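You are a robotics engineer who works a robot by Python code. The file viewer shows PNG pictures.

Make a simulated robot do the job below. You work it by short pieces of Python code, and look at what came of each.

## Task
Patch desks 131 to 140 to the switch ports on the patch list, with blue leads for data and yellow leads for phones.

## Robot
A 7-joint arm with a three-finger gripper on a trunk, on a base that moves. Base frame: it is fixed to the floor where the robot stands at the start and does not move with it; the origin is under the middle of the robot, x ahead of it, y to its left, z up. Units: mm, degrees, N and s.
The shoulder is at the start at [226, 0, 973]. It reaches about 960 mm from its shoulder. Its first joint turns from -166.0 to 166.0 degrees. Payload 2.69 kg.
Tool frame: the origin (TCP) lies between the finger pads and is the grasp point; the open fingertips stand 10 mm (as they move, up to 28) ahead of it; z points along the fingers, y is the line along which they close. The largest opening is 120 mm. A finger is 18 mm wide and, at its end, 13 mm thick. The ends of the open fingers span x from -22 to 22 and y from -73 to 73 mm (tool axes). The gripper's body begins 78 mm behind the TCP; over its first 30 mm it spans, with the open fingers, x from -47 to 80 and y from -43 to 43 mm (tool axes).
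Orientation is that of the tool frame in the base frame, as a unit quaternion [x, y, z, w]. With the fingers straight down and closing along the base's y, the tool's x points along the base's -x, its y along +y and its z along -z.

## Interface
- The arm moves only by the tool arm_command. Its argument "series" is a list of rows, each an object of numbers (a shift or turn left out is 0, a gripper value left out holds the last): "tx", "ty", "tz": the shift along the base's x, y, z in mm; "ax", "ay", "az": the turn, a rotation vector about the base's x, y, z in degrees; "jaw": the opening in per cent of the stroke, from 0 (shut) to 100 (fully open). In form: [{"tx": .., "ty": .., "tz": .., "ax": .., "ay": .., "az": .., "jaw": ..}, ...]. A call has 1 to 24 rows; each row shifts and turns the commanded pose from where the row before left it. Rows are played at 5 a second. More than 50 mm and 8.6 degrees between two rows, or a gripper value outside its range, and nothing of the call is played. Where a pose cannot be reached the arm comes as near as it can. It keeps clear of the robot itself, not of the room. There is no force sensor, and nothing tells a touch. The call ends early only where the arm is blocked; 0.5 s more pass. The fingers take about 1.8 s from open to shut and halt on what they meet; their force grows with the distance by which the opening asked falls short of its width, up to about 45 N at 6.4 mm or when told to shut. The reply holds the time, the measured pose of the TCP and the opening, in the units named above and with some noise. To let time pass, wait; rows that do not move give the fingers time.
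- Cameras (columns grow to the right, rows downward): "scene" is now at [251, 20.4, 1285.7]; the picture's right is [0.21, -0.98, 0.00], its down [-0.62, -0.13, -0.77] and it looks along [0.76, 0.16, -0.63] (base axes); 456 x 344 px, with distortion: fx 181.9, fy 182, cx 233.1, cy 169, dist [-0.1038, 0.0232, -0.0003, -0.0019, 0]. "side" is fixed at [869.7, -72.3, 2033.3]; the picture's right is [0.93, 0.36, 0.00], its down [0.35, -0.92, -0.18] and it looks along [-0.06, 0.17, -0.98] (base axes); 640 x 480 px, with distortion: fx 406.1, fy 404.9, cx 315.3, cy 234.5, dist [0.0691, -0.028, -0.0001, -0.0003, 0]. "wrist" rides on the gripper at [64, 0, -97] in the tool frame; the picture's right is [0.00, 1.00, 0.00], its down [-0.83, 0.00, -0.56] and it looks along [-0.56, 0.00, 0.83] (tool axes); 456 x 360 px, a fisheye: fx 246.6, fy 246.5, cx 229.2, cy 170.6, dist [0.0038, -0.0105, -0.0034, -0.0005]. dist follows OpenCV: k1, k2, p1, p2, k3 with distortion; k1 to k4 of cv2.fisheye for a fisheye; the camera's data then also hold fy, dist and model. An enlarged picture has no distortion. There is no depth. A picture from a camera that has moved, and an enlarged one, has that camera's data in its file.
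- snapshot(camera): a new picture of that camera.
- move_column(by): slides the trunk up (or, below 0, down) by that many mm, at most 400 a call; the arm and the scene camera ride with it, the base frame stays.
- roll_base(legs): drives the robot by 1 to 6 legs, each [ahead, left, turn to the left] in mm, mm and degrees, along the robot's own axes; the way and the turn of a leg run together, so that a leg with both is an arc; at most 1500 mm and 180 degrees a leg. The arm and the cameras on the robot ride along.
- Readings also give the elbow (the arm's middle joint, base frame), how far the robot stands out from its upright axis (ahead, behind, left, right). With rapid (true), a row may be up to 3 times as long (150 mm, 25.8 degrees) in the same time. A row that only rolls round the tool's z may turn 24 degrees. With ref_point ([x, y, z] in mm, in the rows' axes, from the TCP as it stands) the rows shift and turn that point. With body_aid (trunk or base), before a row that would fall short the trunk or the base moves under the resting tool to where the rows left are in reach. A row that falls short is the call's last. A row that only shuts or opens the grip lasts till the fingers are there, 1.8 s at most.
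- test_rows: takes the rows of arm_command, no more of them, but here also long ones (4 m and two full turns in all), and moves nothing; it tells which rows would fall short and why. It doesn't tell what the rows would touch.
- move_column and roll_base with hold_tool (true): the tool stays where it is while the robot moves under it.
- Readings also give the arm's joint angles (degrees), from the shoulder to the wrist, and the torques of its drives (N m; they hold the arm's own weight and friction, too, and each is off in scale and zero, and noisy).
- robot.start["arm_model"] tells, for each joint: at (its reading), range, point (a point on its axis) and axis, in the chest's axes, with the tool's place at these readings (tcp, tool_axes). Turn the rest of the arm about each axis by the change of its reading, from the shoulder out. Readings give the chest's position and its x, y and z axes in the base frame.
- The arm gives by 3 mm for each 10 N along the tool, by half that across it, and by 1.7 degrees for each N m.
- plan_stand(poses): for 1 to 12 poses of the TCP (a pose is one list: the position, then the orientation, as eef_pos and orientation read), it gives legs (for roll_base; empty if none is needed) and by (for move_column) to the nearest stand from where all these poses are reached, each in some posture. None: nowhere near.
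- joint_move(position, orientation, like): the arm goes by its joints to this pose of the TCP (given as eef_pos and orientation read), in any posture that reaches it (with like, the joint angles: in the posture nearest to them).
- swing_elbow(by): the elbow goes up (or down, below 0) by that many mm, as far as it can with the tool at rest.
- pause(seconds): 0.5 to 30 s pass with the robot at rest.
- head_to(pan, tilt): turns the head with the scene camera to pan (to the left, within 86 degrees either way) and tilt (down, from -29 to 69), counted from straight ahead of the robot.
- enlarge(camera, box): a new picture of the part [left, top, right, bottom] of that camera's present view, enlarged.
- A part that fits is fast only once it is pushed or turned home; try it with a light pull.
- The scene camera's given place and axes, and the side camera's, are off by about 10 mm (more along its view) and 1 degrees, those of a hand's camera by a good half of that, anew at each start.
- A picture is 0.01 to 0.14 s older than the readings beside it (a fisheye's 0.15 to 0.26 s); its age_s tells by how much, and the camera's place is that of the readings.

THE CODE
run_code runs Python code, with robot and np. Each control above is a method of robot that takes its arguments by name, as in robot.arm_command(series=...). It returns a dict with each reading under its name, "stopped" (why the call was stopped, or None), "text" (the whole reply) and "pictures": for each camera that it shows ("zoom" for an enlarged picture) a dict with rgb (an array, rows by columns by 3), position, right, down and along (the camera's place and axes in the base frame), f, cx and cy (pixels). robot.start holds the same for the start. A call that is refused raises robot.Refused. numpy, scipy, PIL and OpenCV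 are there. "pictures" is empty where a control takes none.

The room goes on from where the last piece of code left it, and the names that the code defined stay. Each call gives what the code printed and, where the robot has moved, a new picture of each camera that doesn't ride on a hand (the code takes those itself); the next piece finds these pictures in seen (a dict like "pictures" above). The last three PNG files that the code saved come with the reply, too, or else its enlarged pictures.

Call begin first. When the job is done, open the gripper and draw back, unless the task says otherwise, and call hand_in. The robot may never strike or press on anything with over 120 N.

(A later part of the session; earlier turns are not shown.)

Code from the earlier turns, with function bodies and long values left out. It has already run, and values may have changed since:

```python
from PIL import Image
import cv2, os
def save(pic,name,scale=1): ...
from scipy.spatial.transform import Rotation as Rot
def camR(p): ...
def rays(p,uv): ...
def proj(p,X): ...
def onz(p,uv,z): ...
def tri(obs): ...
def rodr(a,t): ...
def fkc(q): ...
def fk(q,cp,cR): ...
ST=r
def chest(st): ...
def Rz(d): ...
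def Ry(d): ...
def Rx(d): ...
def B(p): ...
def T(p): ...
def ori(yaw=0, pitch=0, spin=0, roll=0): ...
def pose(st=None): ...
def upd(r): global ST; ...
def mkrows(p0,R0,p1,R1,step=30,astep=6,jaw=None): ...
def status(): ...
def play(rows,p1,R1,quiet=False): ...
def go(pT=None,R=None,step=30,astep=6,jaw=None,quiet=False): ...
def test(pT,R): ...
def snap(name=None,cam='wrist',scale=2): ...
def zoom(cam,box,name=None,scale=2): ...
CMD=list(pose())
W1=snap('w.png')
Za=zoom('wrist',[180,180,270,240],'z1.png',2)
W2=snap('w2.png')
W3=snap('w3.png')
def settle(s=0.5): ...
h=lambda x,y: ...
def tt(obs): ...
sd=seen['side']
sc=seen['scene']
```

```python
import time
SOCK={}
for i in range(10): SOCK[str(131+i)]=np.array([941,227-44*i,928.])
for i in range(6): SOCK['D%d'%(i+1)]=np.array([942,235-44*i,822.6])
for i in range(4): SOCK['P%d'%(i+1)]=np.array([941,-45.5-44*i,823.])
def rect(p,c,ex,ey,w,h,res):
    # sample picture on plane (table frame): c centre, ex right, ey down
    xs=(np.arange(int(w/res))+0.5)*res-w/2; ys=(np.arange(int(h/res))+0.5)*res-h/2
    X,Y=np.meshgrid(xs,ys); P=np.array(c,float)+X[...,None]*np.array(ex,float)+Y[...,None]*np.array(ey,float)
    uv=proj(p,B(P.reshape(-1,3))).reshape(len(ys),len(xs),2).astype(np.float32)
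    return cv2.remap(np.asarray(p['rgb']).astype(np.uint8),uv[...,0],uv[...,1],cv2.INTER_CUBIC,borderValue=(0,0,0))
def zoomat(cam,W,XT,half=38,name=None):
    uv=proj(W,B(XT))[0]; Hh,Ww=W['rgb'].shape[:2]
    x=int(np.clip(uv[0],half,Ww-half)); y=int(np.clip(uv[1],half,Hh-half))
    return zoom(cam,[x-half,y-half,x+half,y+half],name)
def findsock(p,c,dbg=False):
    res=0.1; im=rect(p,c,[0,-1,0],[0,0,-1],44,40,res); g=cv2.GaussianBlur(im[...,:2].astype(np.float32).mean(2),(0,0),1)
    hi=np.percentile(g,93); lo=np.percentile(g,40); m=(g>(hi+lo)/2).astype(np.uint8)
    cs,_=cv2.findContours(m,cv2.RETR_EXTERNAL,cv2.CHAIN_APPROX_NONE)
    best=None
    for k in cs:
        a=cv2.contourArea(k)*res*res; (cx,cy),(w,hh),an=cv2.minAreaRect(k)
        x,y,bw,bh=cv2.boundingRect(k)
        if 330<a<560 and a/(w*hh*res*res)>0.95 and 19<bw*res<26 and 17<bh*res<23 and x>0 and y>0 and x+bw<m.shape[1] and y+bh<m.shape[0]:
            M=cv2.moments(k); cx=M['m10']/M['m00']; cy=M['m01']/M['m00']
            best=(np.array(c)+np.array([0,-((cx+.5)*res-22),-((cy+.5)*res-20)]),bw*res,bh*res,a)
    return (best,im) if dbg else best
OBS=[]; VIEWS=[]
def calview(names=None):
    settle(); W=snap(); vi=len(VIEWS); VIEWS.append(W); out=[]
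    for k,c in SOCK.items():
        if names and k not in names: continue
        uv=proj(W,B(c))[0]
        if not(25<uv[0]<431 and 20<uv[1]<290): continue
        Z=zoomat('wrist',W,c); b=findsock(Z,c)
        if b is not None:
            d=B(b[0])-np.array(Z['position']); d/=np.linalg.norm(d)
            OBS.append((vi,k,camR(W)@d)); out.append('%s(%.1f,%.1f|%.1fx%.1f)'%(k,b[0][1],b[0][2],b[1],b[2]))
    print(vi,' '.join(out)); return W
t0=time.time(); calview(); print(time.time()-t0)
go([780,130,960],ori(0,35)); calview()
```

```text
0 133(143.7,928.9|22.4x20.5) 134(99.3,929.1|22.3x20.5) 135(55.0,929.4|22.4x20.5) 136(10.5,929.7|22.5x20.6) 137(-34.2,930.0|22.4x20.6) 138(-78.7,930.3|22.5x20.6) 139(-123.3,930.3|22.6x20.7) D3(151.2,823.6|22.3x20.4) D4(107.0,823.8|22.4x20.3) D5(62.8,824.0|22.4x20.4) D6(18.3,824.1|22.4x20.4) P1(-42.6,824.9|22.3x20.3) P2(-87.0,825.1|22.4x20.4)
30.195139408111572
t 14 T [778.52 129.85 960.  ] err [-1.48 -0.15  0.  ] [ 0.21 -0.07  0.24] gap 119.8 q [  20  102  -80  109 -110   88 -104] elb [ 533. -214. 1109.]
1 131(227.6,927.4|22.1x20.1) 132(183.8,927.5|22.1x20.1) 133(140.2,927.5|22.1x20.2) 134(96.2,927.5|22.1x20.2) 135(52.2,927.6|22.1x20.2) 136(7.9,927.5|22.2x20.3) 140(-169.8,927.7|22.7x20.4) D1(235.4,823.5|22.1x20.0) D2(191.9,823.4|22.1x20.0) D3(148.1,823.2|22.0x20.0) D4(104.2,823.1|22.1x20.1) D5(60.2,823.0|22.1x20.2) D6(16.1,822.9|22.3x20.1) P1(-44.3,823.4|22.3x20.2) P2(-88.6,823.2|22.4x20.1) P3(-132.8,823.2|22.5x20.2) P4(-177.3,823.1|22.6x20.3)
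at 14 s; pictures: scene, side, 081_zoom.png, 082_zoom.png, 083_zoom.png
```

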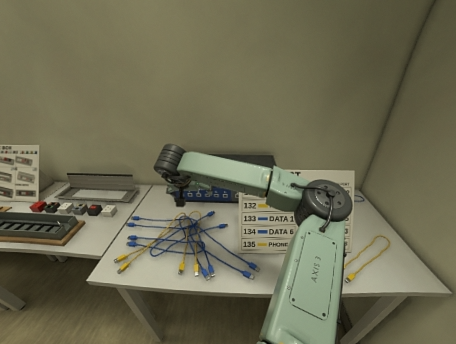

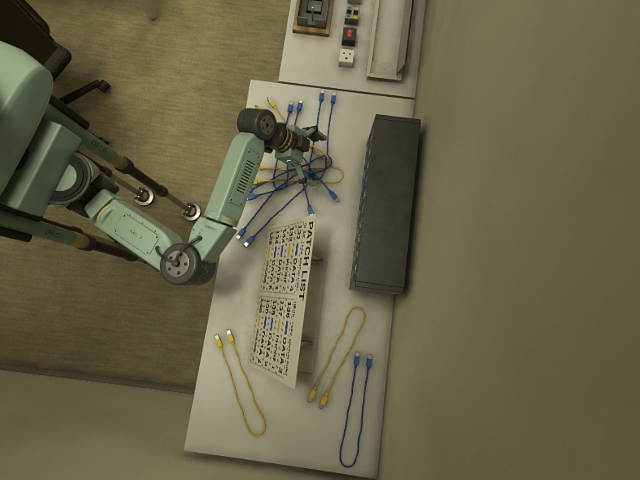

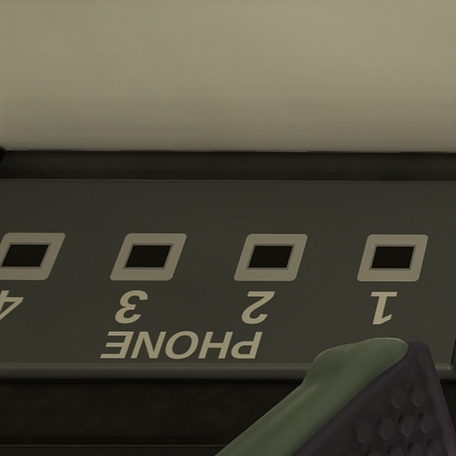

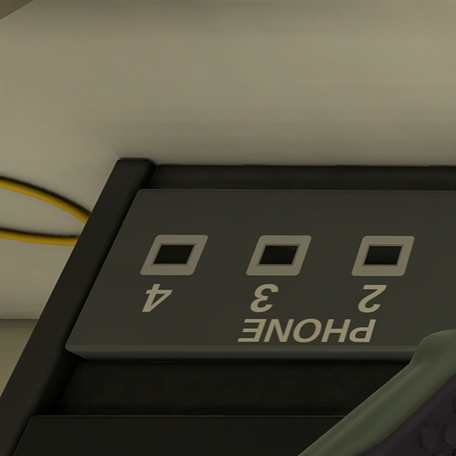

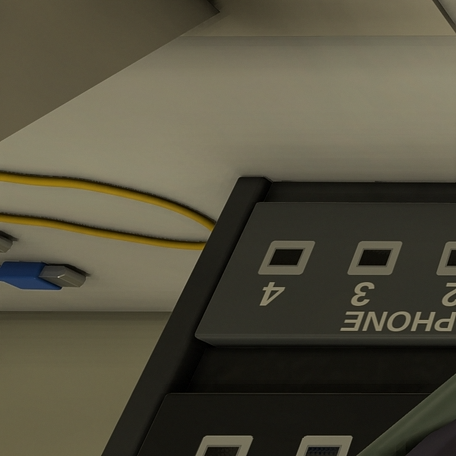

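```python
import datetime; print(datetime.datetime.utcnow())
sel=['131','133','135','137','139','D1','D3','D5','P1','P3']
go([820,170,930],ori(0,15,spin=40)); calview(sel)
go([820,150,930],ori(0,25,spin=-40)); calview(sel)
go([860,160,880],ori(0,20)); calview(sel)
go([860,150,980],ori(0,20)); calview(sel)
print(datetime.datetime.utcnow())
```

```text
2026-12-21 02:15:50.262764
t 16 T [818.07 170.6  930.3 ] err [-1.93  0.6   0.3 ] [-0.02  0.1   0.1 ] gap 119.8 q [  5  97 -79  80 -98  95 -79] elb [ 571. -130. 1080.]
2 133(136.2,923.9|22.9x20.9) 135(45.3,924.6|23.0x21.0) D1(233.5,815.9|22.8x20.7) D3(143.4,816.3|23.0x20.7) D5(52.5,816.7|23.1x20.8) P1(-55.2,818.0|23.1x20.9)
t 20 T [817.04 149.99 929.7 ] err [-2.96 -0.01 -0.3 ] [-0.1   0.04 -0.04] gap 119.8 q [  12  100  -83   92 -102   87 -152] elb [ 552. -170. 1098.]
3 131(230.6,926.7|22.4x20.6) 133(141.4,926.2|22.4x20.6) 135(51.9,925.7|22.5x20.6) D1(239.0,821.1|22.4x20.3) D3(150.2,820.4|22.4x20.4) D5(61.1,819.8|22.5x20.5) P1(-44.8,819.9|22.6x20.5)
t 22 T [856.39 159.66 880.4 ] err [-3.61 -0.34  0.4 ] [-0.16  0.32 -0.18] gap 119.8 q [   6   95  -85   79 -104   86 -120] elb [ 570. -133. 1062.]
4 D1(237.4,820.3|23.0x20.7) D3(146.7,820.3|22.9x20.8) P1(-53.2,821.0|23.4x20.9)
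t 24 T [856.02 149.78 980.6 ] err [-3.98 -0.22  0.6 ] [-0.1   0.18  0.08] gap 119.8 q [   5  102  -79   74  -98   93 -124] elb [ 565. -129. 1110.]
5 131(227.6,921.7|22.7x20.5) 133(137.8,921.7|22.7x20.6) 137(-44.3,921.7|23.2x20.7) D1(235.2,815.5|22.7x20.4) D3(145.7,815.1|22.7x20.5) D5(55.4,814.8|22.9x20.5) P1(-51.9,815.4|23.1x20.4) P3(-143.2,815.0|23.4x20.6)
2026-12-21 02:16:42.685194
at 24 s; pictures: scene, side, 123_zoom.png, 124_zoom.png, 125_zoom.png
```

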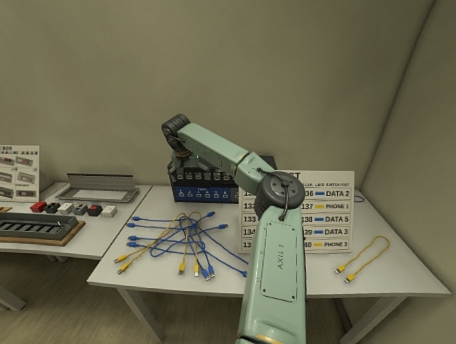

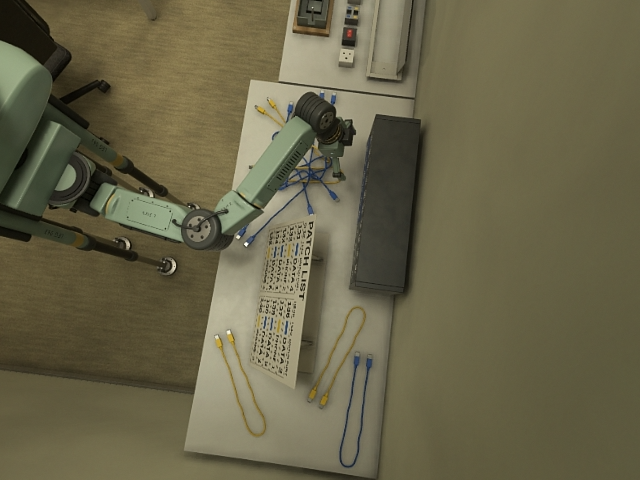

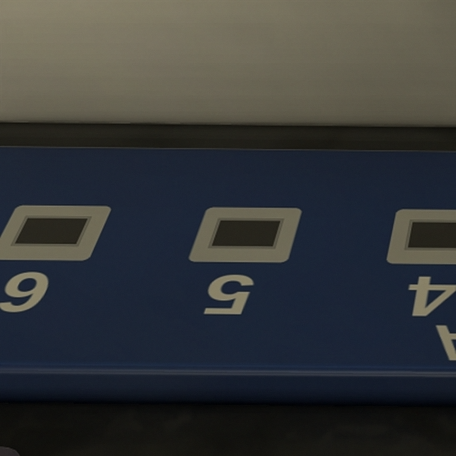

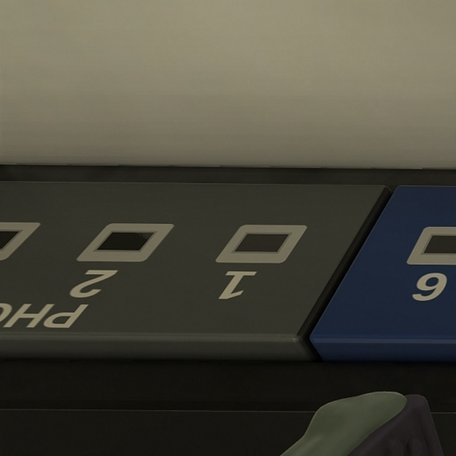

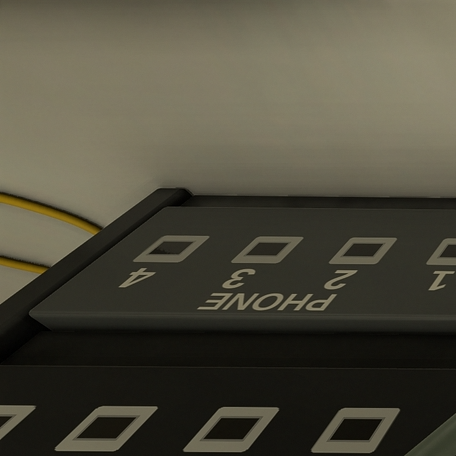

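```python
from scipy.optimize import least_squares
RC0=np.array([[0,1,0],[-0.83,0,-0.56],[-0.56,0,0.83]],float); RC0/=np.linalg.norm(RC0,axis=1)[:,None]
PC0=np.array([64,0,-97.])
def sockpos(k,x):
    u0,v0,z0,yaw,dz,dv,dp,du,sp=x
    if k[0]=='1': l=np.array([du,dv-sp*(int(k)-131),dz])
    elif k[0]=='D': l=np.array([0,-sp*(int(k[1])-1),0])
    else: l=np.array([0,-sp*(int(k[1])+5)-dp,0])
    return np.array([u0,v0,z0])+Rz(yaw)@l
def campose(W,c,mode):
    dR=Rot.from_rotvec(c[3:],degrees=True).as_matrix()
    if mode=='cam':
        R=camR(W); return np.array(W['position'])+R.T@c[:3], dR@R
    return W['tcp']+W['tR']@(PC0+c[:3]), dR@RC0@W['tR'].T
def resid(x,mode):
    out=[]
    for vi,k,d in OBS:
        o,R=campose(VIEWS[vi],x[9:15],mode); v=R@(B(sockpos(k,x[:9]))-o)
        out.append(v-d*np.linalg.norm(v))
    return np.concatenate(out)
for mode in ('cam','tcp'):
    s=least_squares(resid,np.r_[940,235,822,0,104,-8,16,0,44,np.zeros(6)],args=(mode,))
    print(mode,s.x,'rms',np.sqrt(np.mean(s.fun**2)*3))
    e=s.fun.reshape(-1,3); vi=np.array([o[0] for o in OBS])
    print([e[vi==i].mean(0) for i in range(len(VIEWS))])
for W in VIEWS: print((np.array(W['position'])-W['tcp'])@W['tR'], Rot.from_matrix(camR(W)@W['tR']@RC0.T).as_rotvec(degrees=True))
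```

```text
cam [929.49 231.89 831.55  -0.45  99.56  -8.08  16.07   0.1   41.78   0.07   3.63   0.13  -0.74  -0.18  -0.28] rms 0.6665734020085335
[array([-0.16, -0.25,  0.03]), array([-0.2 ,  0.07, -0.04]), array([-0.02,  0.69, -0.09]), array([-0.37,  0.35, -0.05]), array([-0.1 ,  0.33,  0.06]), array([ 1.05, -0.69,  0.15])]
tcp [927.48 233.57 826.66   0.53 100.01  -7.7   16.32  -0.47  41.96  -3.28  -1.11   2.54  -0.99  -0.84   0.59] rms 0.6209445983627024
[array([ 0.48, -0.49,  0.19]), array([-0.27,  0.29, -0.13]), array([-0.4 ,  0.27, -0.01]), array([-0.34,  0.06, -0.24]), array([ 0.23, -0.49,  0.07]), array([0.29, 0.09, 0.18])]
[ 61.45   1.07 -96.23] [-0.32 -0.14  0.24]
[ 60.83  -0.29 -96.52] [-0.18 -0.12  0.26]
[ 62.16   0.42 -96.33] [-0.22 -0.24  0.27]
[ 62.69  -1.75 -96.43] [-0.23 -0.09  0.37]
[ 61.64   0.09 -95.97] [-0.28 -0.01  0.23]
[ 60.44  -1.79 -96.38] [-0.28 -0.07  0.26]
at 24 s; pictures: none, as the robot has not moved
```

```python
def resid2(x):
    g=np.r_[928,233,828,0,x[0],x[1],x[2],x[3],42.]
    out=[]
    for vi,k,d in OBS:
        o,R=campose(VIEWS[vi],x[5+6*vi:11+6*vi],'cam'); v=R@(B(sockpos(k,g))-o)
        out.append(v-d*np.linalg.norm(v))
    return np.r_[np.concatenate(out),x[4],0.002*x[5:]]
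s=least_squares(resid2,np.r_[100,-8,16,0,0,np.zeros(6*len(VIEWS))])
print(s.x[:5],np.sqrt(np.mean(s.fun**2)*3))
for vi,W in enumerate(VIEWS):
    o,R=campose(W,s.x[5+6*vi:11+6*vi],'cam')
    print(vi,'vs cam',T(o-W['position']),T(Rot.from_matrix(R.T@camR(W)).as_rotvec(degrees=True)),' vs tcp',(o-W['tcp'])@W['tR'],Rot.from_matrix(R@W['tR']@RC0.T).as_rotvec(degrees=True), T(W['tcp']))
```

```text
[100.    -7.95  16.05  -0.27  -0.  ] 0.04933528223677661
0 vs cam [ 0.31 -0.99 -0.33] [0.38 0.64 0.29]  vs tcp [ 61.16   0.15 -95.72] [-1.02 -0.52  0.16] [788.26  68.92 900.5 ]
1 vs cam [-0.99 -0.91 -0.29] [0.17 0.56 0.47]  vs tcp [ 61.8   -1.2  -96.86] [-0.74 -0.62  0.27] [778.69 129.71 959.7 ]
2 vs cam [-0.07 -2.62 -0.18] [0.68 0.29 0.46]  vs tcp [ 60.57  -1.66 -96.19] [-0.94 -0.73  0.26] [817.98 170.21 930.4 ]
3 vs cam [0.14 1.19 0.23] [-0.24  0.74  0.21]  vs tcp [ 61.75  -0.98 -96.58] [-0.88 -0.57  0.4 ] [817.06 150.09 929.5 ]
4 vs cam [ 0.6  -0.57 -0.64] [0.32 0.54 0.42]  vs tcp [ 61.3   -0.48 -95.16] [-0.81 -0.54  0.22] [856.34 159.47 880.7 ]
5 vs cam [ 0.13  0.69 -0.53] [0.32 0.69 0.45]  vs tcp [ 60.5   -1.11 -95.84] [-0.97 -0.64  0.27] [856.34 149.4  980.4 ]
at 24 s; pictures: none, as the robot has not moved
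```

```python
def resid3(x): return resid(np.r_[x[:4],100,-8,16,0,42,x[4:]],'tcp')
s=least_squares(resid3,np.r_[928,233,828,0,np.zeros(6)]); print(s.x,np.sqrt(np.mean(s.fun**2)*3))
CAL=s.x[4:].copy(); GRID=np.r_[s.x[:4],100,-8,16,0,42]
for k in SOCK: SOCK[k]=sockpos(k,GRID)
LASTW=[None]
def snap(name=None,cam='wrist',scale=2,st=True):
    if st and cam=='wrist': settle()
    r=robot.snapshot(camera=cam); p=dict(r['pictures'][cam]); p['tcp'],p['tR']=pose()
    if cam=='wrist':
        p['rawR']=camR(p); o,R=campose(p,CAL,'tcp'); p['position']=o; p['right'],p['down'],p['along']=R; LASTW[0]=p
    if name: save(p,name,scale)
    return p
def zoom(cam,box,name=None,scale=2):
    r=robot.enlarge(camera=cam,box=[int(b) for b in box]); p=dict(r['pictures']['zoom']); p['tcp'],p['tR']=pose()
    if cam=='wrist':
        W=LASTW[0]; R=camR(p)@W['rawR'].T@camR(W); p['position']=W['position']; p['right'],p['down'],p['along']=R
    if name: save(p,name,scale)
    return p
ZT=781
def topview(p,c,w,h,res,z=None,name=None,grid=50,marks=None):
    z=ZT+7 if z is None else z
    im=rect(p,[c[0],c[1],z],[0,-1,0],[-1,0,0],w,h,res).copy()
    px=lambda u,v:(int(round((c[1]-v+w/2)/res-.5)),int(round((c[0]-u+h/2)/res-.5)))
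    if grid:
        for u in np.arange(np.ceil((c[0]-h/2)/grid)*grid,c[0]+h/2,grid):
            y=px(u,0)[1]; cv2.putText(im,'%d'%u,(2,y+4),0,0.42,(255,0,0),1,cv2.LINE_AA)
            for v in np.arange(np.ceil((c[1]-w/2)/grid)*grid,c[1]+w/2,grid): cv2.drawMarker(im,px(u,v),(255,0,0),0,5,1)
        for v in np.arange(np.ceil((c[1]-w/2)/grid)*grid,c[1]+w/2,grid):
            x=px(0,v)[0]; cv2.putText(im,'%d'%v,(x-12,12),0,0.42,(255,0,0),1,cv2.LINE_AA)
    if name: Image.fromarray(im).save(name)
    return im
go([700,180,1000],ori(0,-10))
W=snap('w.png'); topview(W,[720,190],560,440,0.6,name='t.png');
```

```text
[927.48 233.71 826.54   0.49  -3.31  -1.33   2.47  -1.02  -0.88   0.55] 0.639633397226762
t 26 T [ 697.92  179.88 1000.  ] err [-2.08 -0.12  0.  ] [-0.03 -0.41  0.17] gap 119.8 q [   4  108  -81   78  -65  106 -114] elb [ 553. -121. 1145.]
at 26 s; pictures: scene, side, w.png, t.png
```

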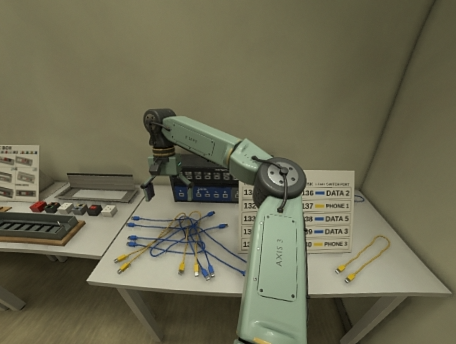

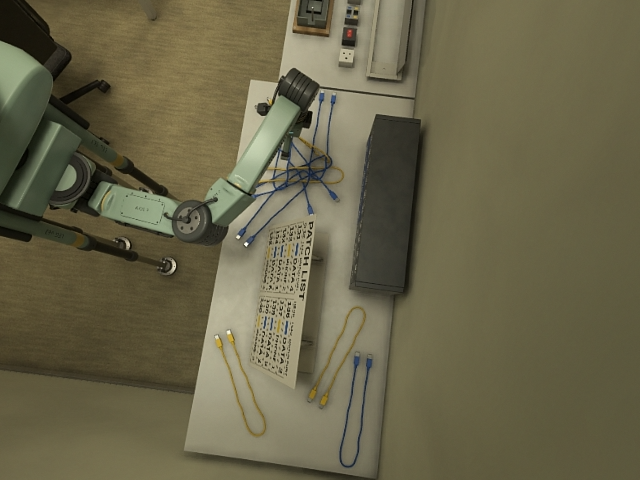

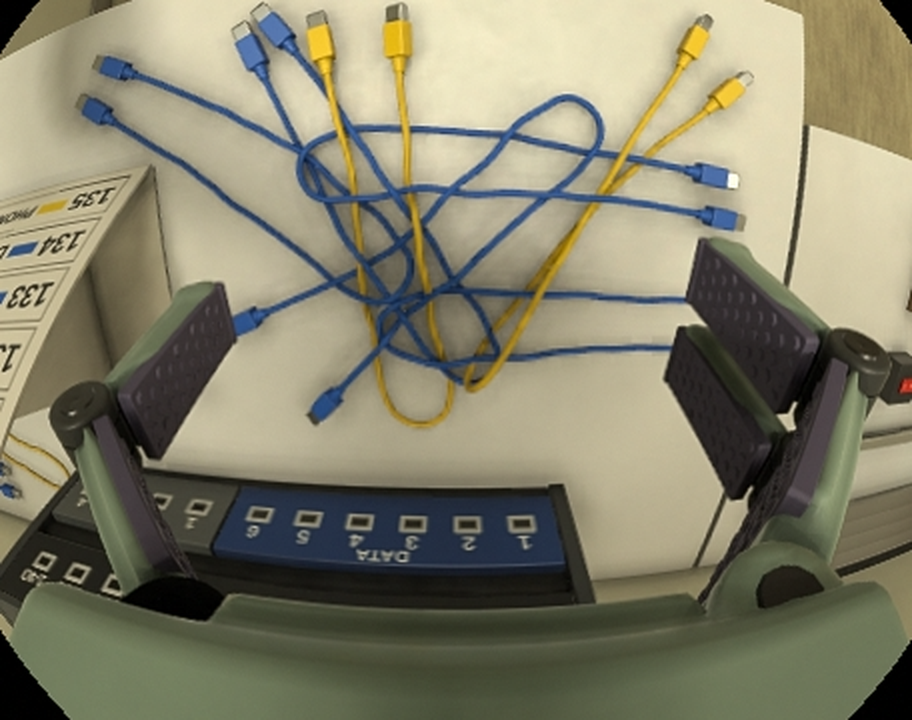

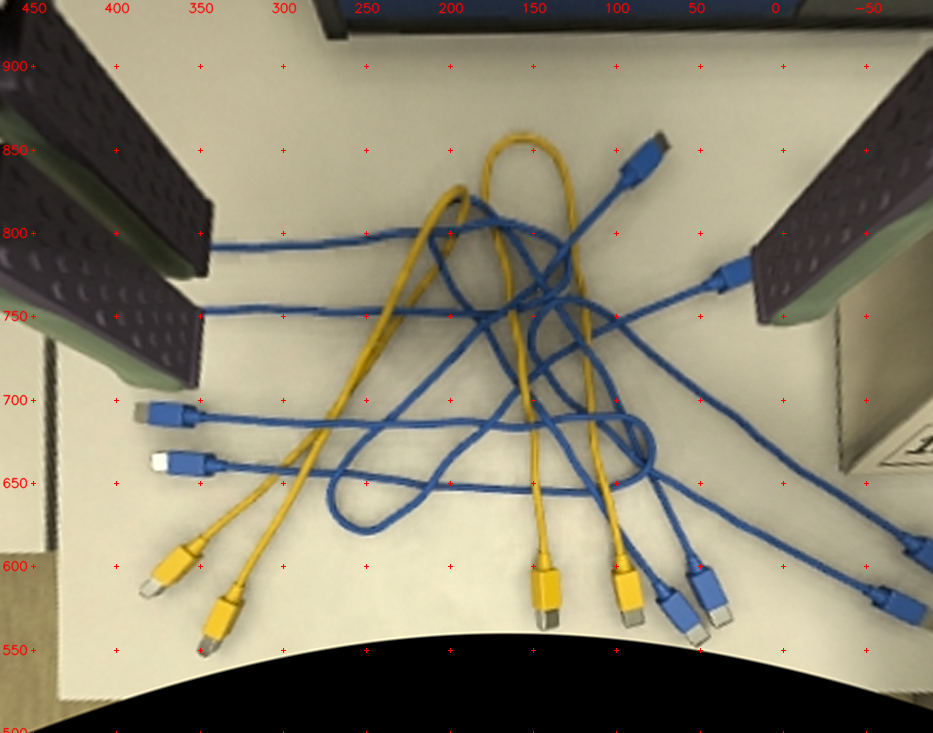

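```python
Z=zoom('wrist',[140,40,310,210]); topview(Z,[735,175],280,280,0.3,name='t1.png',grid=0)
Z=zoom('wrist',[170,130,260,220]); topview(Z,[780,150],150,150,0.17,name='t2.png',grid=0,z=ZT+12)
Zp1=zoom('wrist',[140,0,220,60]); topview(Zp1,[590,115],100,70,0.11,name='t3.png',grid=10,z=ZT+13);
```

```text
at 26 s; pictures: t1.png, t2.png, t3.png
```

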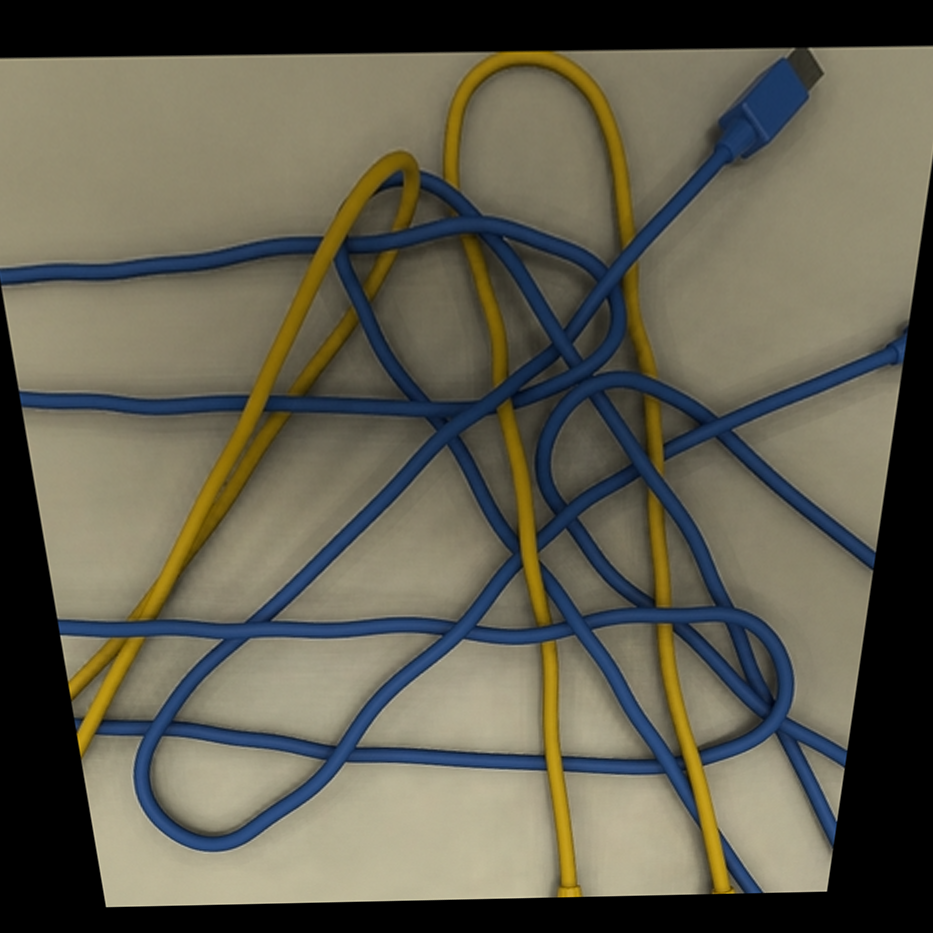

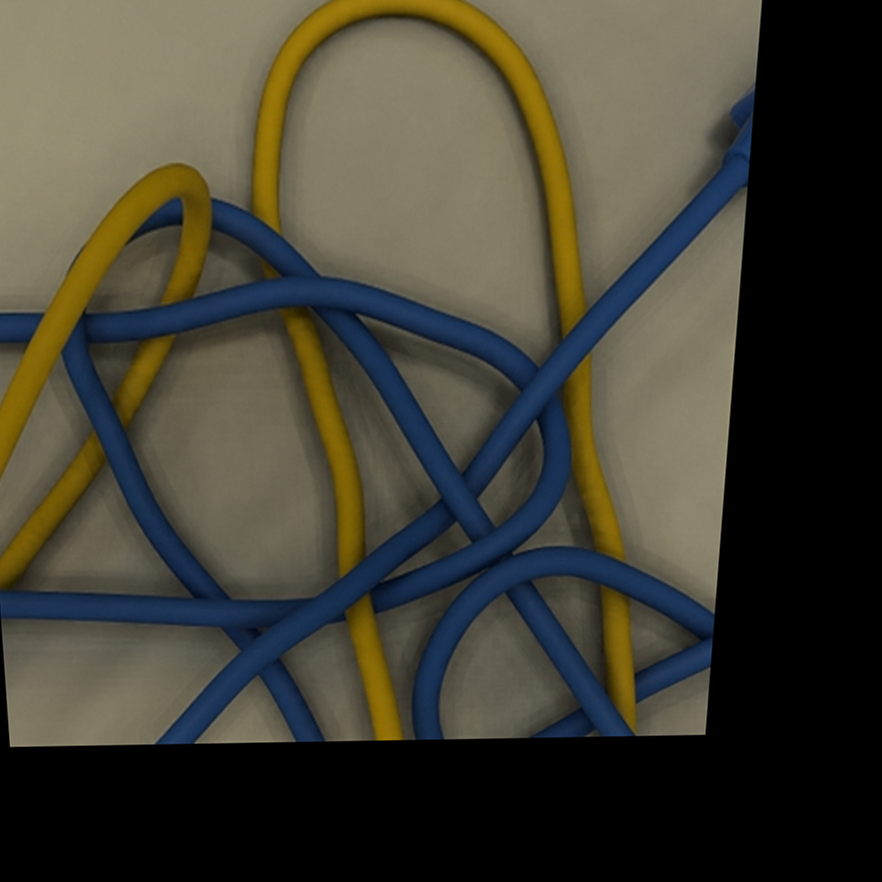

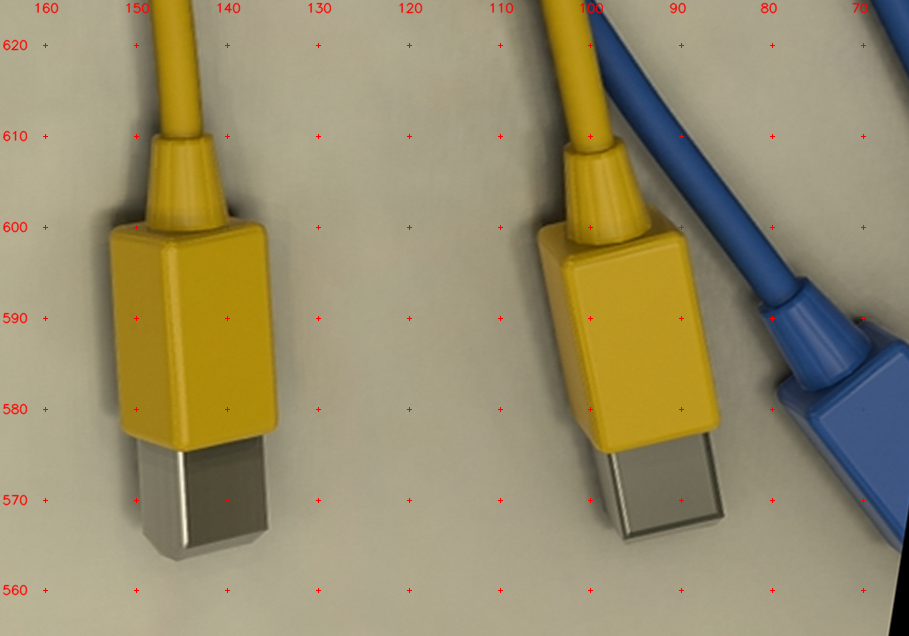

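```python
def jaw(mm,quiet=True):
    r=upd(robot.arm_command(series=[dict(jaw=float(np.clip(mm/1.2,0,100)))]))
    if not quiet: status()
    return ST['finger_gap']
go([640,200,1020],ori(0,0,spin=58))
print(jaw(14)); settle(); status()
Sc=snap(cam='scene')
p,R=pose(); print('view dir in tool',(p-R[:,2]*90-Sc['position'])@R)
Z=zoomat('scene',Sc,T(p-R[:,2]*100),half=42)
im=rect(Z,T(p-R[:,2]*110),T(R[:,0]),T(R[:,2]),260,340,0.4).copy()
for x in range(-120,121,20):
    for z in range(-260,60,20):
        cv2.drawMarker(im,(int((x+130)/.4),int((z+110+170)/.4)),(255,0,0) if x and z else (0,255,255),0,5,1)
Image.fromarray(im).save('t1.png')
W=snap('w.png')
```

```text
t 29 T [ 637.68  200.69 1020.8 ] err [-2.32  0.69  0.8 ] [ 0.19 -0.13  0.13] gap 119.8 q [  9 115 -78  95 -64  98 -44] elb [ 532. -141. 1186.]
14.2
t 31 T [ 637.68  200.69 1020.9 ] err [-2.32  0.69  0.9 ] [ 0.25 -0.04  0.13] gap 14.2 q [  9 115 -78  95 -64  98 -44] elb [ 532. -141. 1186.]
view dir in tool [ -7.06 446.79 247.09]
at 32 s; pictures: scene, side, t1.png, w.png
```

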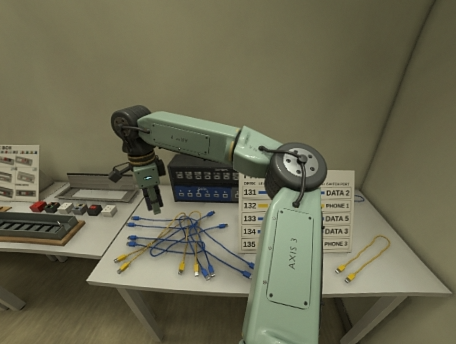

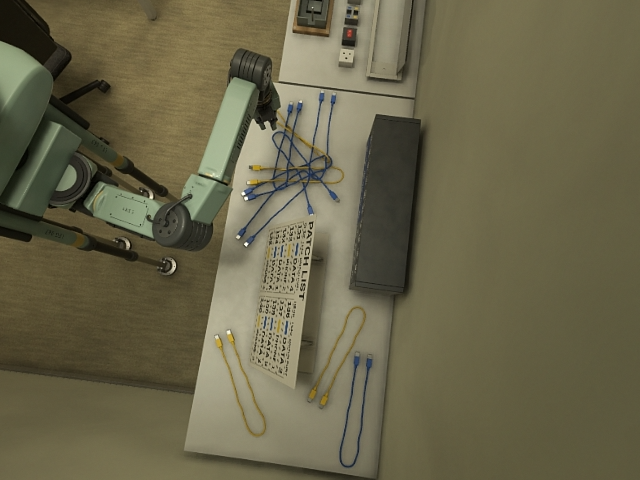

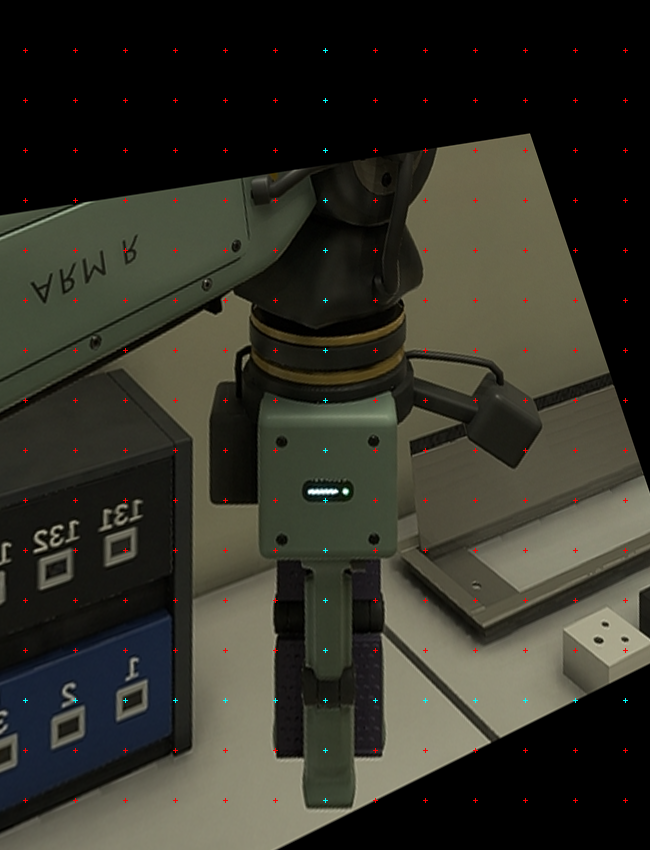

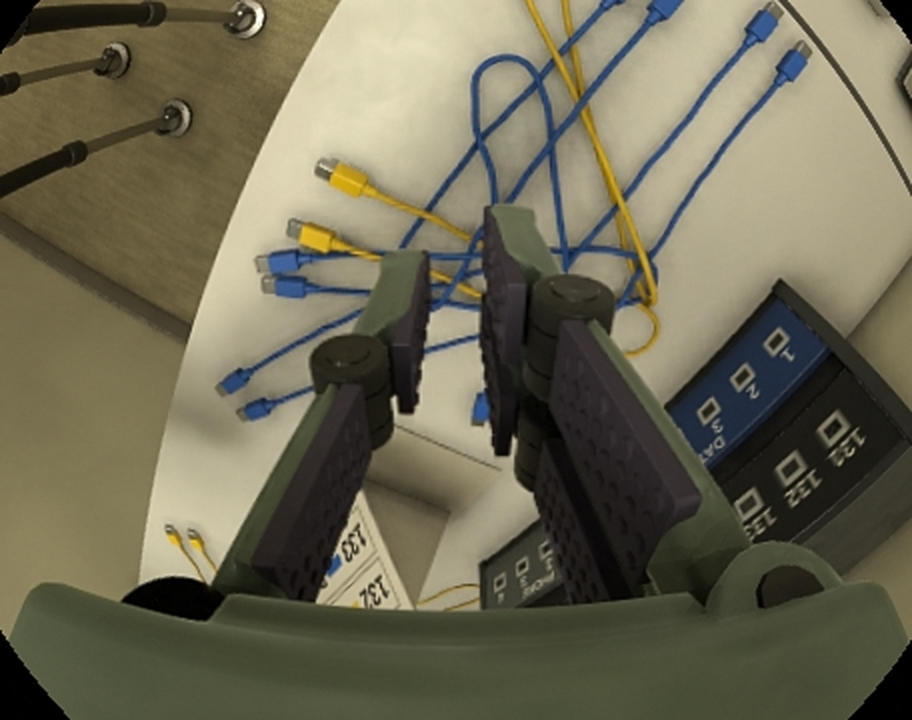

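```python
def draw3(im,p,pts,col=(255,0,0),sc=2,closed=True,th=1):
    uv=(proj(p,pts)+0.5)*sc-0.5
    cv2.polylines(im,[np.round(uv*16).astype(np.int32)],closed,col,th,cv2.LINE_AA,4)
def big(p,sc=2): return cv2.resize(np.asarray(p['rgb']).astype(np.uint8),None,fx=sc,fy=sc,interpolation=cv2.INTER_CUBIC)
Zf=zoom('wrist',[160,95,300,235]); im=big(Zf)
im=np.clip(im.astype(float)*1.5,0,255).astype(np.uint8)
tp=lambda pts,p=Zf: p['tcp']+np.array(pts,float)@p['tR'].T
g=7.1
draw3(im,Zf,tp([[-9,-g,28],[9,-g,28],[9,-g,-15],[-9,-g,-15]]))
draw3(im,Zf,tp([[4,g,28],[22,g,28],[22,g,-15],[4,g,-15]]))
draw3(im,Zf,tp([[-4,g,28],[-22,g,28],[-22,g,-15],[-4,g,-15]]))
Image.fromarray(im).save('t1.png')
```

```text
at 32 s; pictures: t1.png
```

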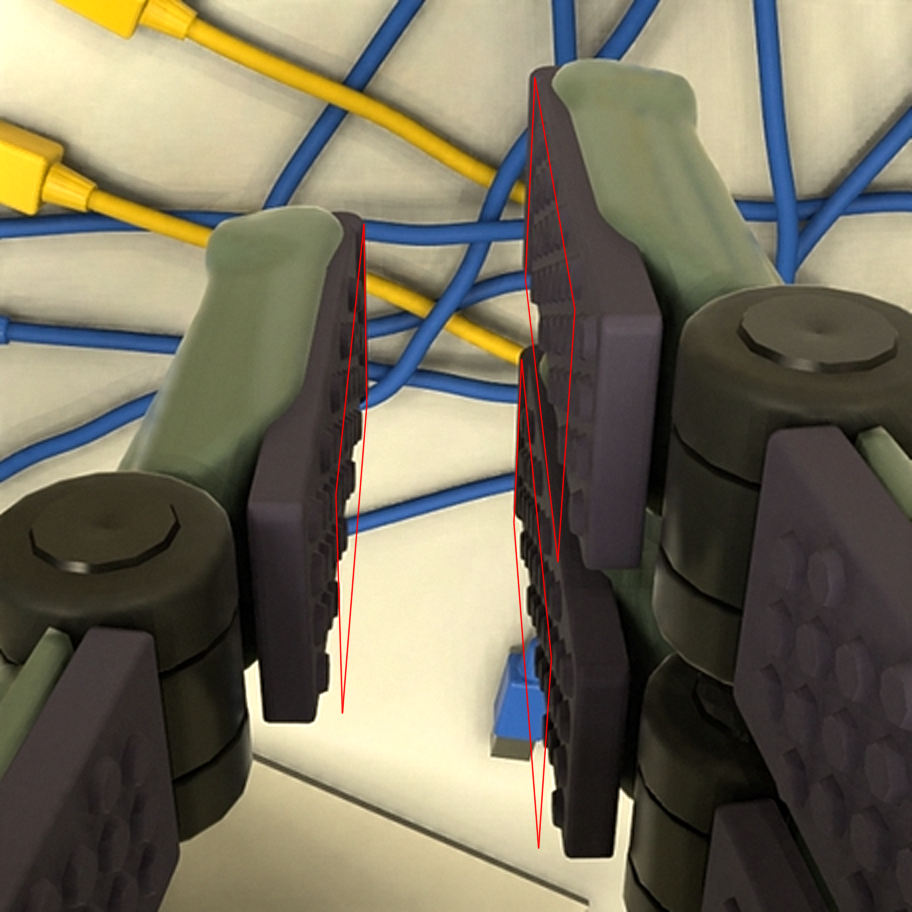

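```python
jaw(100)
print(test([740,110,960],ori(-60,15)))
go([740,110,960],ori(-60,15))
Wa=snap('w.png')
go([800,90,990],ori(-95,20))
Wb=snap('w2.png')
```

```text
every row is in reach
t 35 T [738.87 109.26 961.  ] err [-1.13 -0.74  1.  ] [-0.03  0.44  0.29] gap 99.9 q [ 11 114 -90  90 -78  99 -55] elb [ 535. -158. 1172.]
t 37 T [797.73  88.68 991.1 ] err [-2.27 -1.32  1.1 ] [ 0.07 -0.05 -0.04] gap 99.9 q [ -2 114 -98  62 -77 110 -38] elb [ 549.  -82. 1175.]
at 37 s; pictures: scene, side, w.png, w2.png
```

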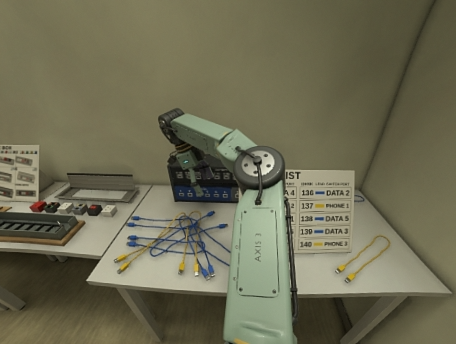

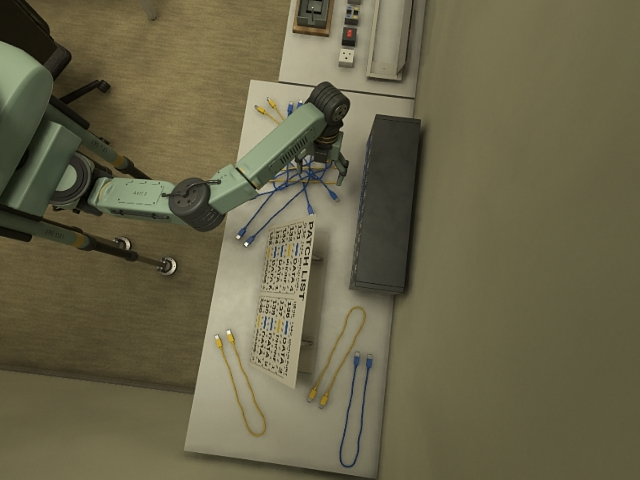

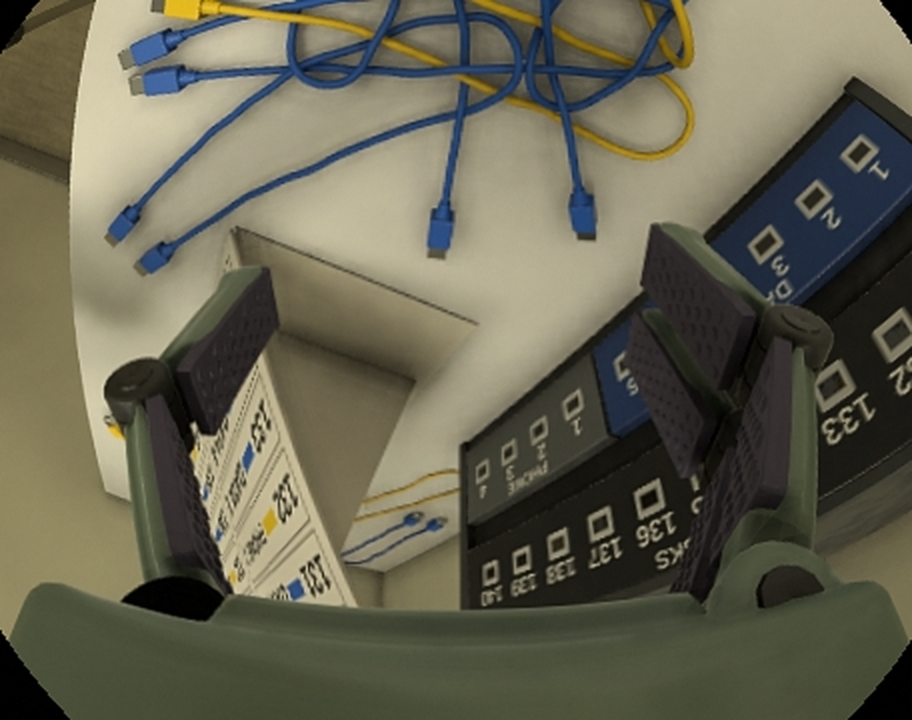

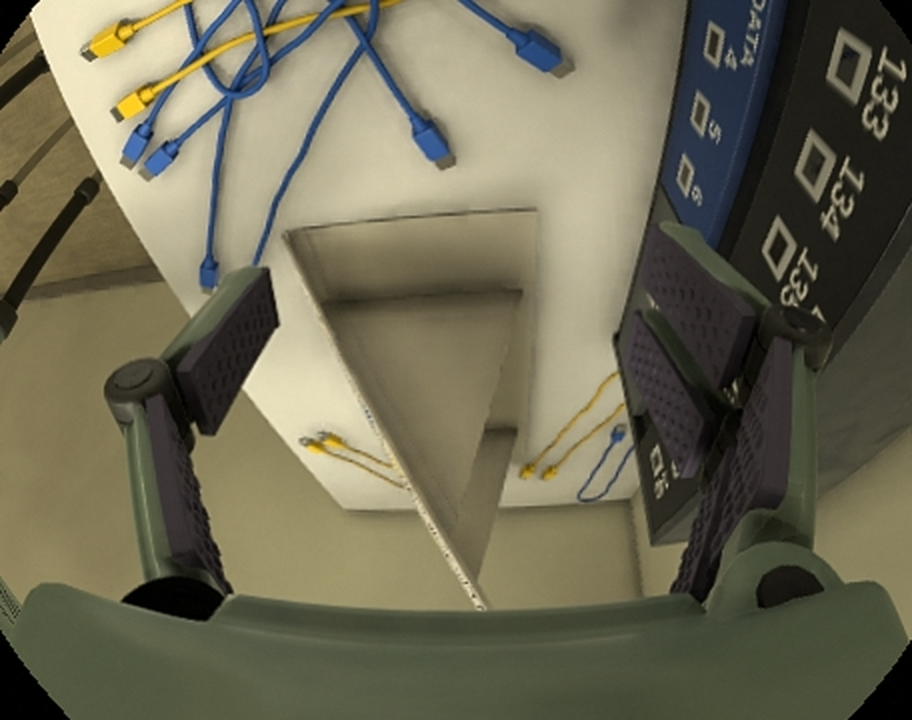

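```python
print('base front-left',tt([(Wa,h(236,229)),(Wb,h(287,231))]))
print('base back-left',tt([(Wa,h(479,323)),(Wb,h(536,209))]))
print('gusset',tt([(Wa,h(414,380)),(Wb,h(521,290))]))
# sheet left edge: intersect the two view planes
def plane(p,a,b):
    d=rays(p,[a,b]); n=np.cross(d[0],d[1]); n/=np.linalg.norm(n); return n,n@p['position']
n1,d1=plane(Wa,h(268,345),h(356,604)); n2,d2=plane(Wb,h(300,266),h(484,608))
for z in (781,850,900,950,1036):
    print(T(np.linalg.solve(np.array([n1,n2,[0,0,1]]),[d1,d2,z])))
Z=zoom('wrist',[130,100,200,170],'z1.png')
print('Y4 plugs',T(onz(Wb,[h(529,470),h(549,472)],787)),'Y3',T(onz(Wb,[h(312,445),h(330,440)],787)),'F',T(onz(Wb,[h(618,433),h(585,499)],787)))
print('table far corner',T(onz(Wb,[h(343,510),h(630,499)],781)))
```

```text
base front-left (array([659.48, -42.66, 780.45]), [0.28, 0.28])
base back-left (array([844.26, -34.3 , 783.66]), [0.98, 0.98])
gusset (array([ 835.72, -120.45,  782.27]), [0.07, 0.07])
[656.96 -28.67 781.  ]
[695.74 -32.12 850.  ]
[723.84 -34.62 900.  ]
[751.94 -37.11 950.  ]
[ 800.28  -41.4  1036.  ]
Y4 plugs [[ 861.65 -498.5   787.  ]
 [ 892.37 -510.97  787.  ]] Y3 [[ 567.57 -397.54  787.  ]
 [ 598.28 -381.7   787.  ]] F [[ 972.32 -390.67  787.  ]
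 [ 970.41 -653.55  787.  ]]
table far corner [[ 524.23 -703.64  781.  ]
 [1065.09 -696.12  781.  ]]
at 37 s; pictures: z1.png
```

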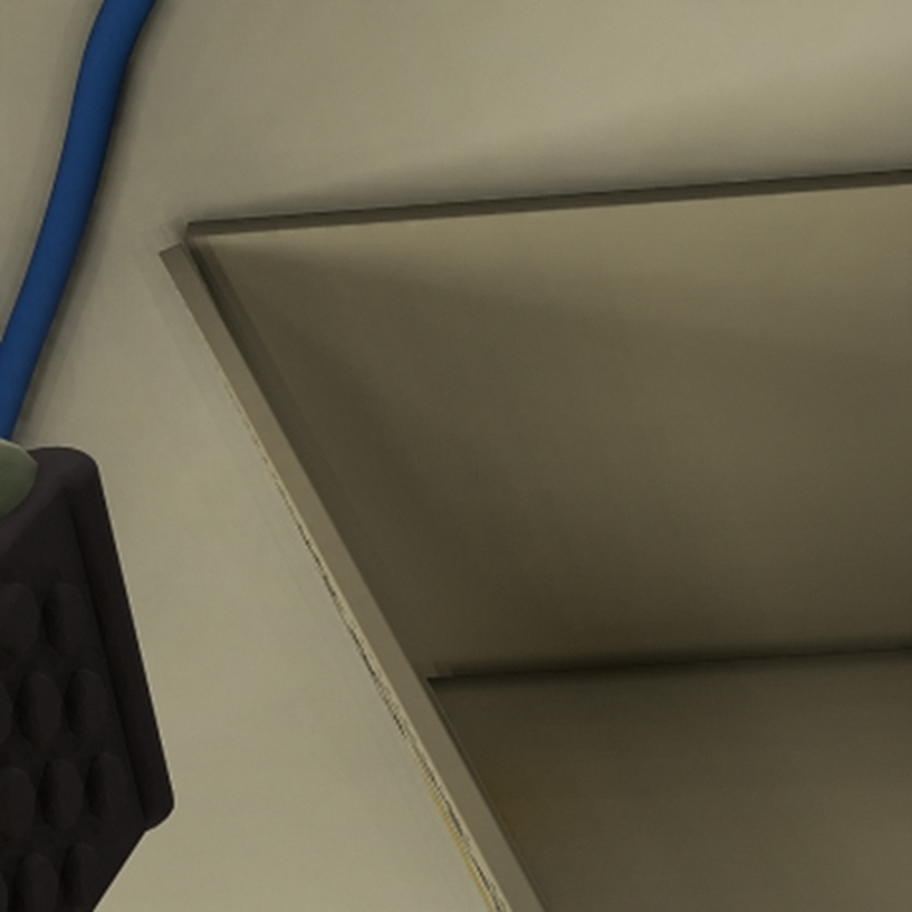

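```python
go([690,40,900],ori(-88,20),jaw=0)
go([682,2,854],ori(-88,20),jaw=0,step=15)
W=snap('w.png'); e0=T(pose()[0]-CMD[0]); print(e0)
```

```text
t 39 T [687.85  40.19 900.6 ] err [-2.15  0.19  0.6 ] [ 0.02 -0.22 -0.06] gap 0.0 q [ 19 113 -95 103 -76  99 -24] elb [ 520. -199. 1167.]
t 40 T [679.49   1.48 854.7 ] err [-2.51 -0.52  0.7 ] [ 0.03 -0.06 -0.09] gap 0.0 q [ 24 110 -98 109 -81  95 -24] elb [ 508. -232. 1150.]
[-2.17 -0.4   0.4 ]
at 41 s; pictures: scene, side, w.png
```

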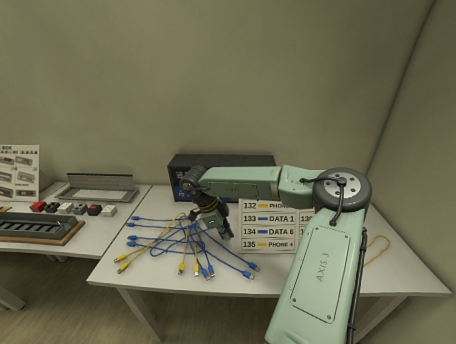

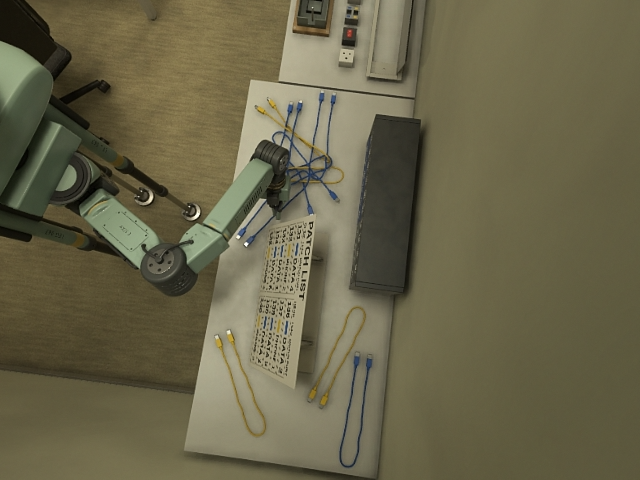

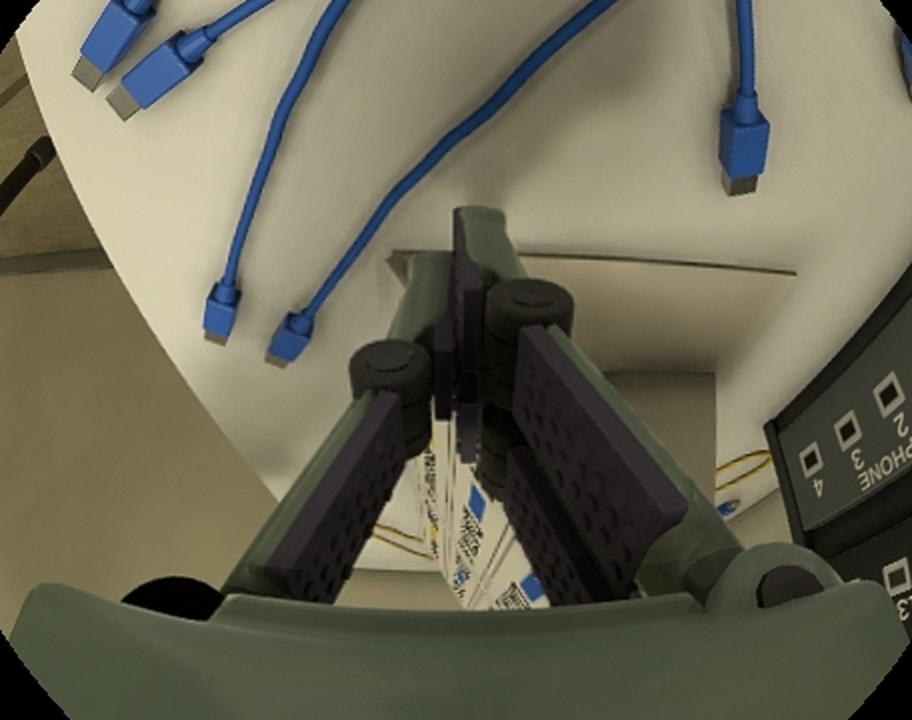

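```python
def gray(im): return cv2.GaussianBlur(im.astype(np.float32).mean(2),(0,0),1)
ref=gray(rect(W,[835,-38,783],[0,-1,0],[-1,0,0],30,40,0.2))
def shift(W):
    g=gray(rect(W,[835,-38,783],[0,-1,0],[-1,0,0],60,70,0.2)); m=cv2.matchTemplate(g,ref,cv2.TM_CCOEFF_NORMED); y,x=np.unravel_index(m.argmax(),m.shape)
    return -(y-75)*.2,-(x-75)*.2,round(float(m.max()),2)
for v in np.arange(-6,-19,-1.5):
    go([684,v,854],quiet=True); Wn=snap(); e=T(pose()[0]-CMD[0]); sh=shift(Wn)
    print(v,e,T(Rot.from_matrix(pose()[1]@CMD[1].T).as_rotvec(degrees=True)),sh,ST['joint torques'])
    if e[1]-e0[1]>2.0 or abs(sh[1])>2.5: break
save(Wn,'w.png',2)
go([684,10,860])
```

```text
-6.0 [-1.56 -0.1   0.4 ] [ 0.03 -0.06 -0.09] (np.float64(1.0), np.float64(0.0), 0.99) [0.97, 14.45, 9.64, -3.29, -0.22, 0.47, 0.03]
-7.5 [-2.18 -0.81 -0.4 ] [ 0.03 -0.06 -0.09] (np.float64(-0.6000000000000001), np.float64(-0.2), 0.99) [0.56, 14.07, 9.19, -3.25, -0.22, 0.43, -0.02]
-9.0 [-2.98 -0.97  0.2 ] [ 0.03 -0.06 -0.09] (np.float64(-0.8), np.float64(-1.4000000000000001), 0.99) [0.57, 14.08, 9.37, -3.62, -0.28, 0.45, -0.02]
-10.5 [-1.68 -0.91  0.2 ] [ 0.03 -0.06 -0.09] (np.float64(0.8), np.float64(-1.0), 0.99) [0.86, 13.97, 9.31, -3.68, -0.23, 0.43, -0.02]
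-12.0 [-1.76 -0.21  0.1 ] [ 0.03 -0.06 -0.09] (np.float64(0.2), np.float64(-0.6000000000000001), 0.99) [0.88, 13.9, 9.47, -3.7, -0.32, 0.57, 0.03]
-13.5 [-2.18 -0.05  0.6 ] [ 0.03 -0.06 -0.09] (np.float64(0.0), np.float64(-1.8), 0.98) [1.34, 14.0, 9.15, -3.65, -0.33, 0.63, 0.06]
-15.0 [-2.2   0.94  1.5 ] [ 0.03 -0.06 -0.09] (np.float64(0.4), np.float64(-2.6), 0.99) [1.1, 14.12, 9.19, -3.41, -0.34, 0.55, 0.03]
t 48 T [680.49  11.   862.3 ] err [-3.51  1.    2.3 ] [-0.15 -0.19  0.02] gap 0.0 q [ 23 111 -98 107 -80  96 -24] elb [ 514. -224. 1153.]
at 49 s; pictures: scene, side, w.png
```

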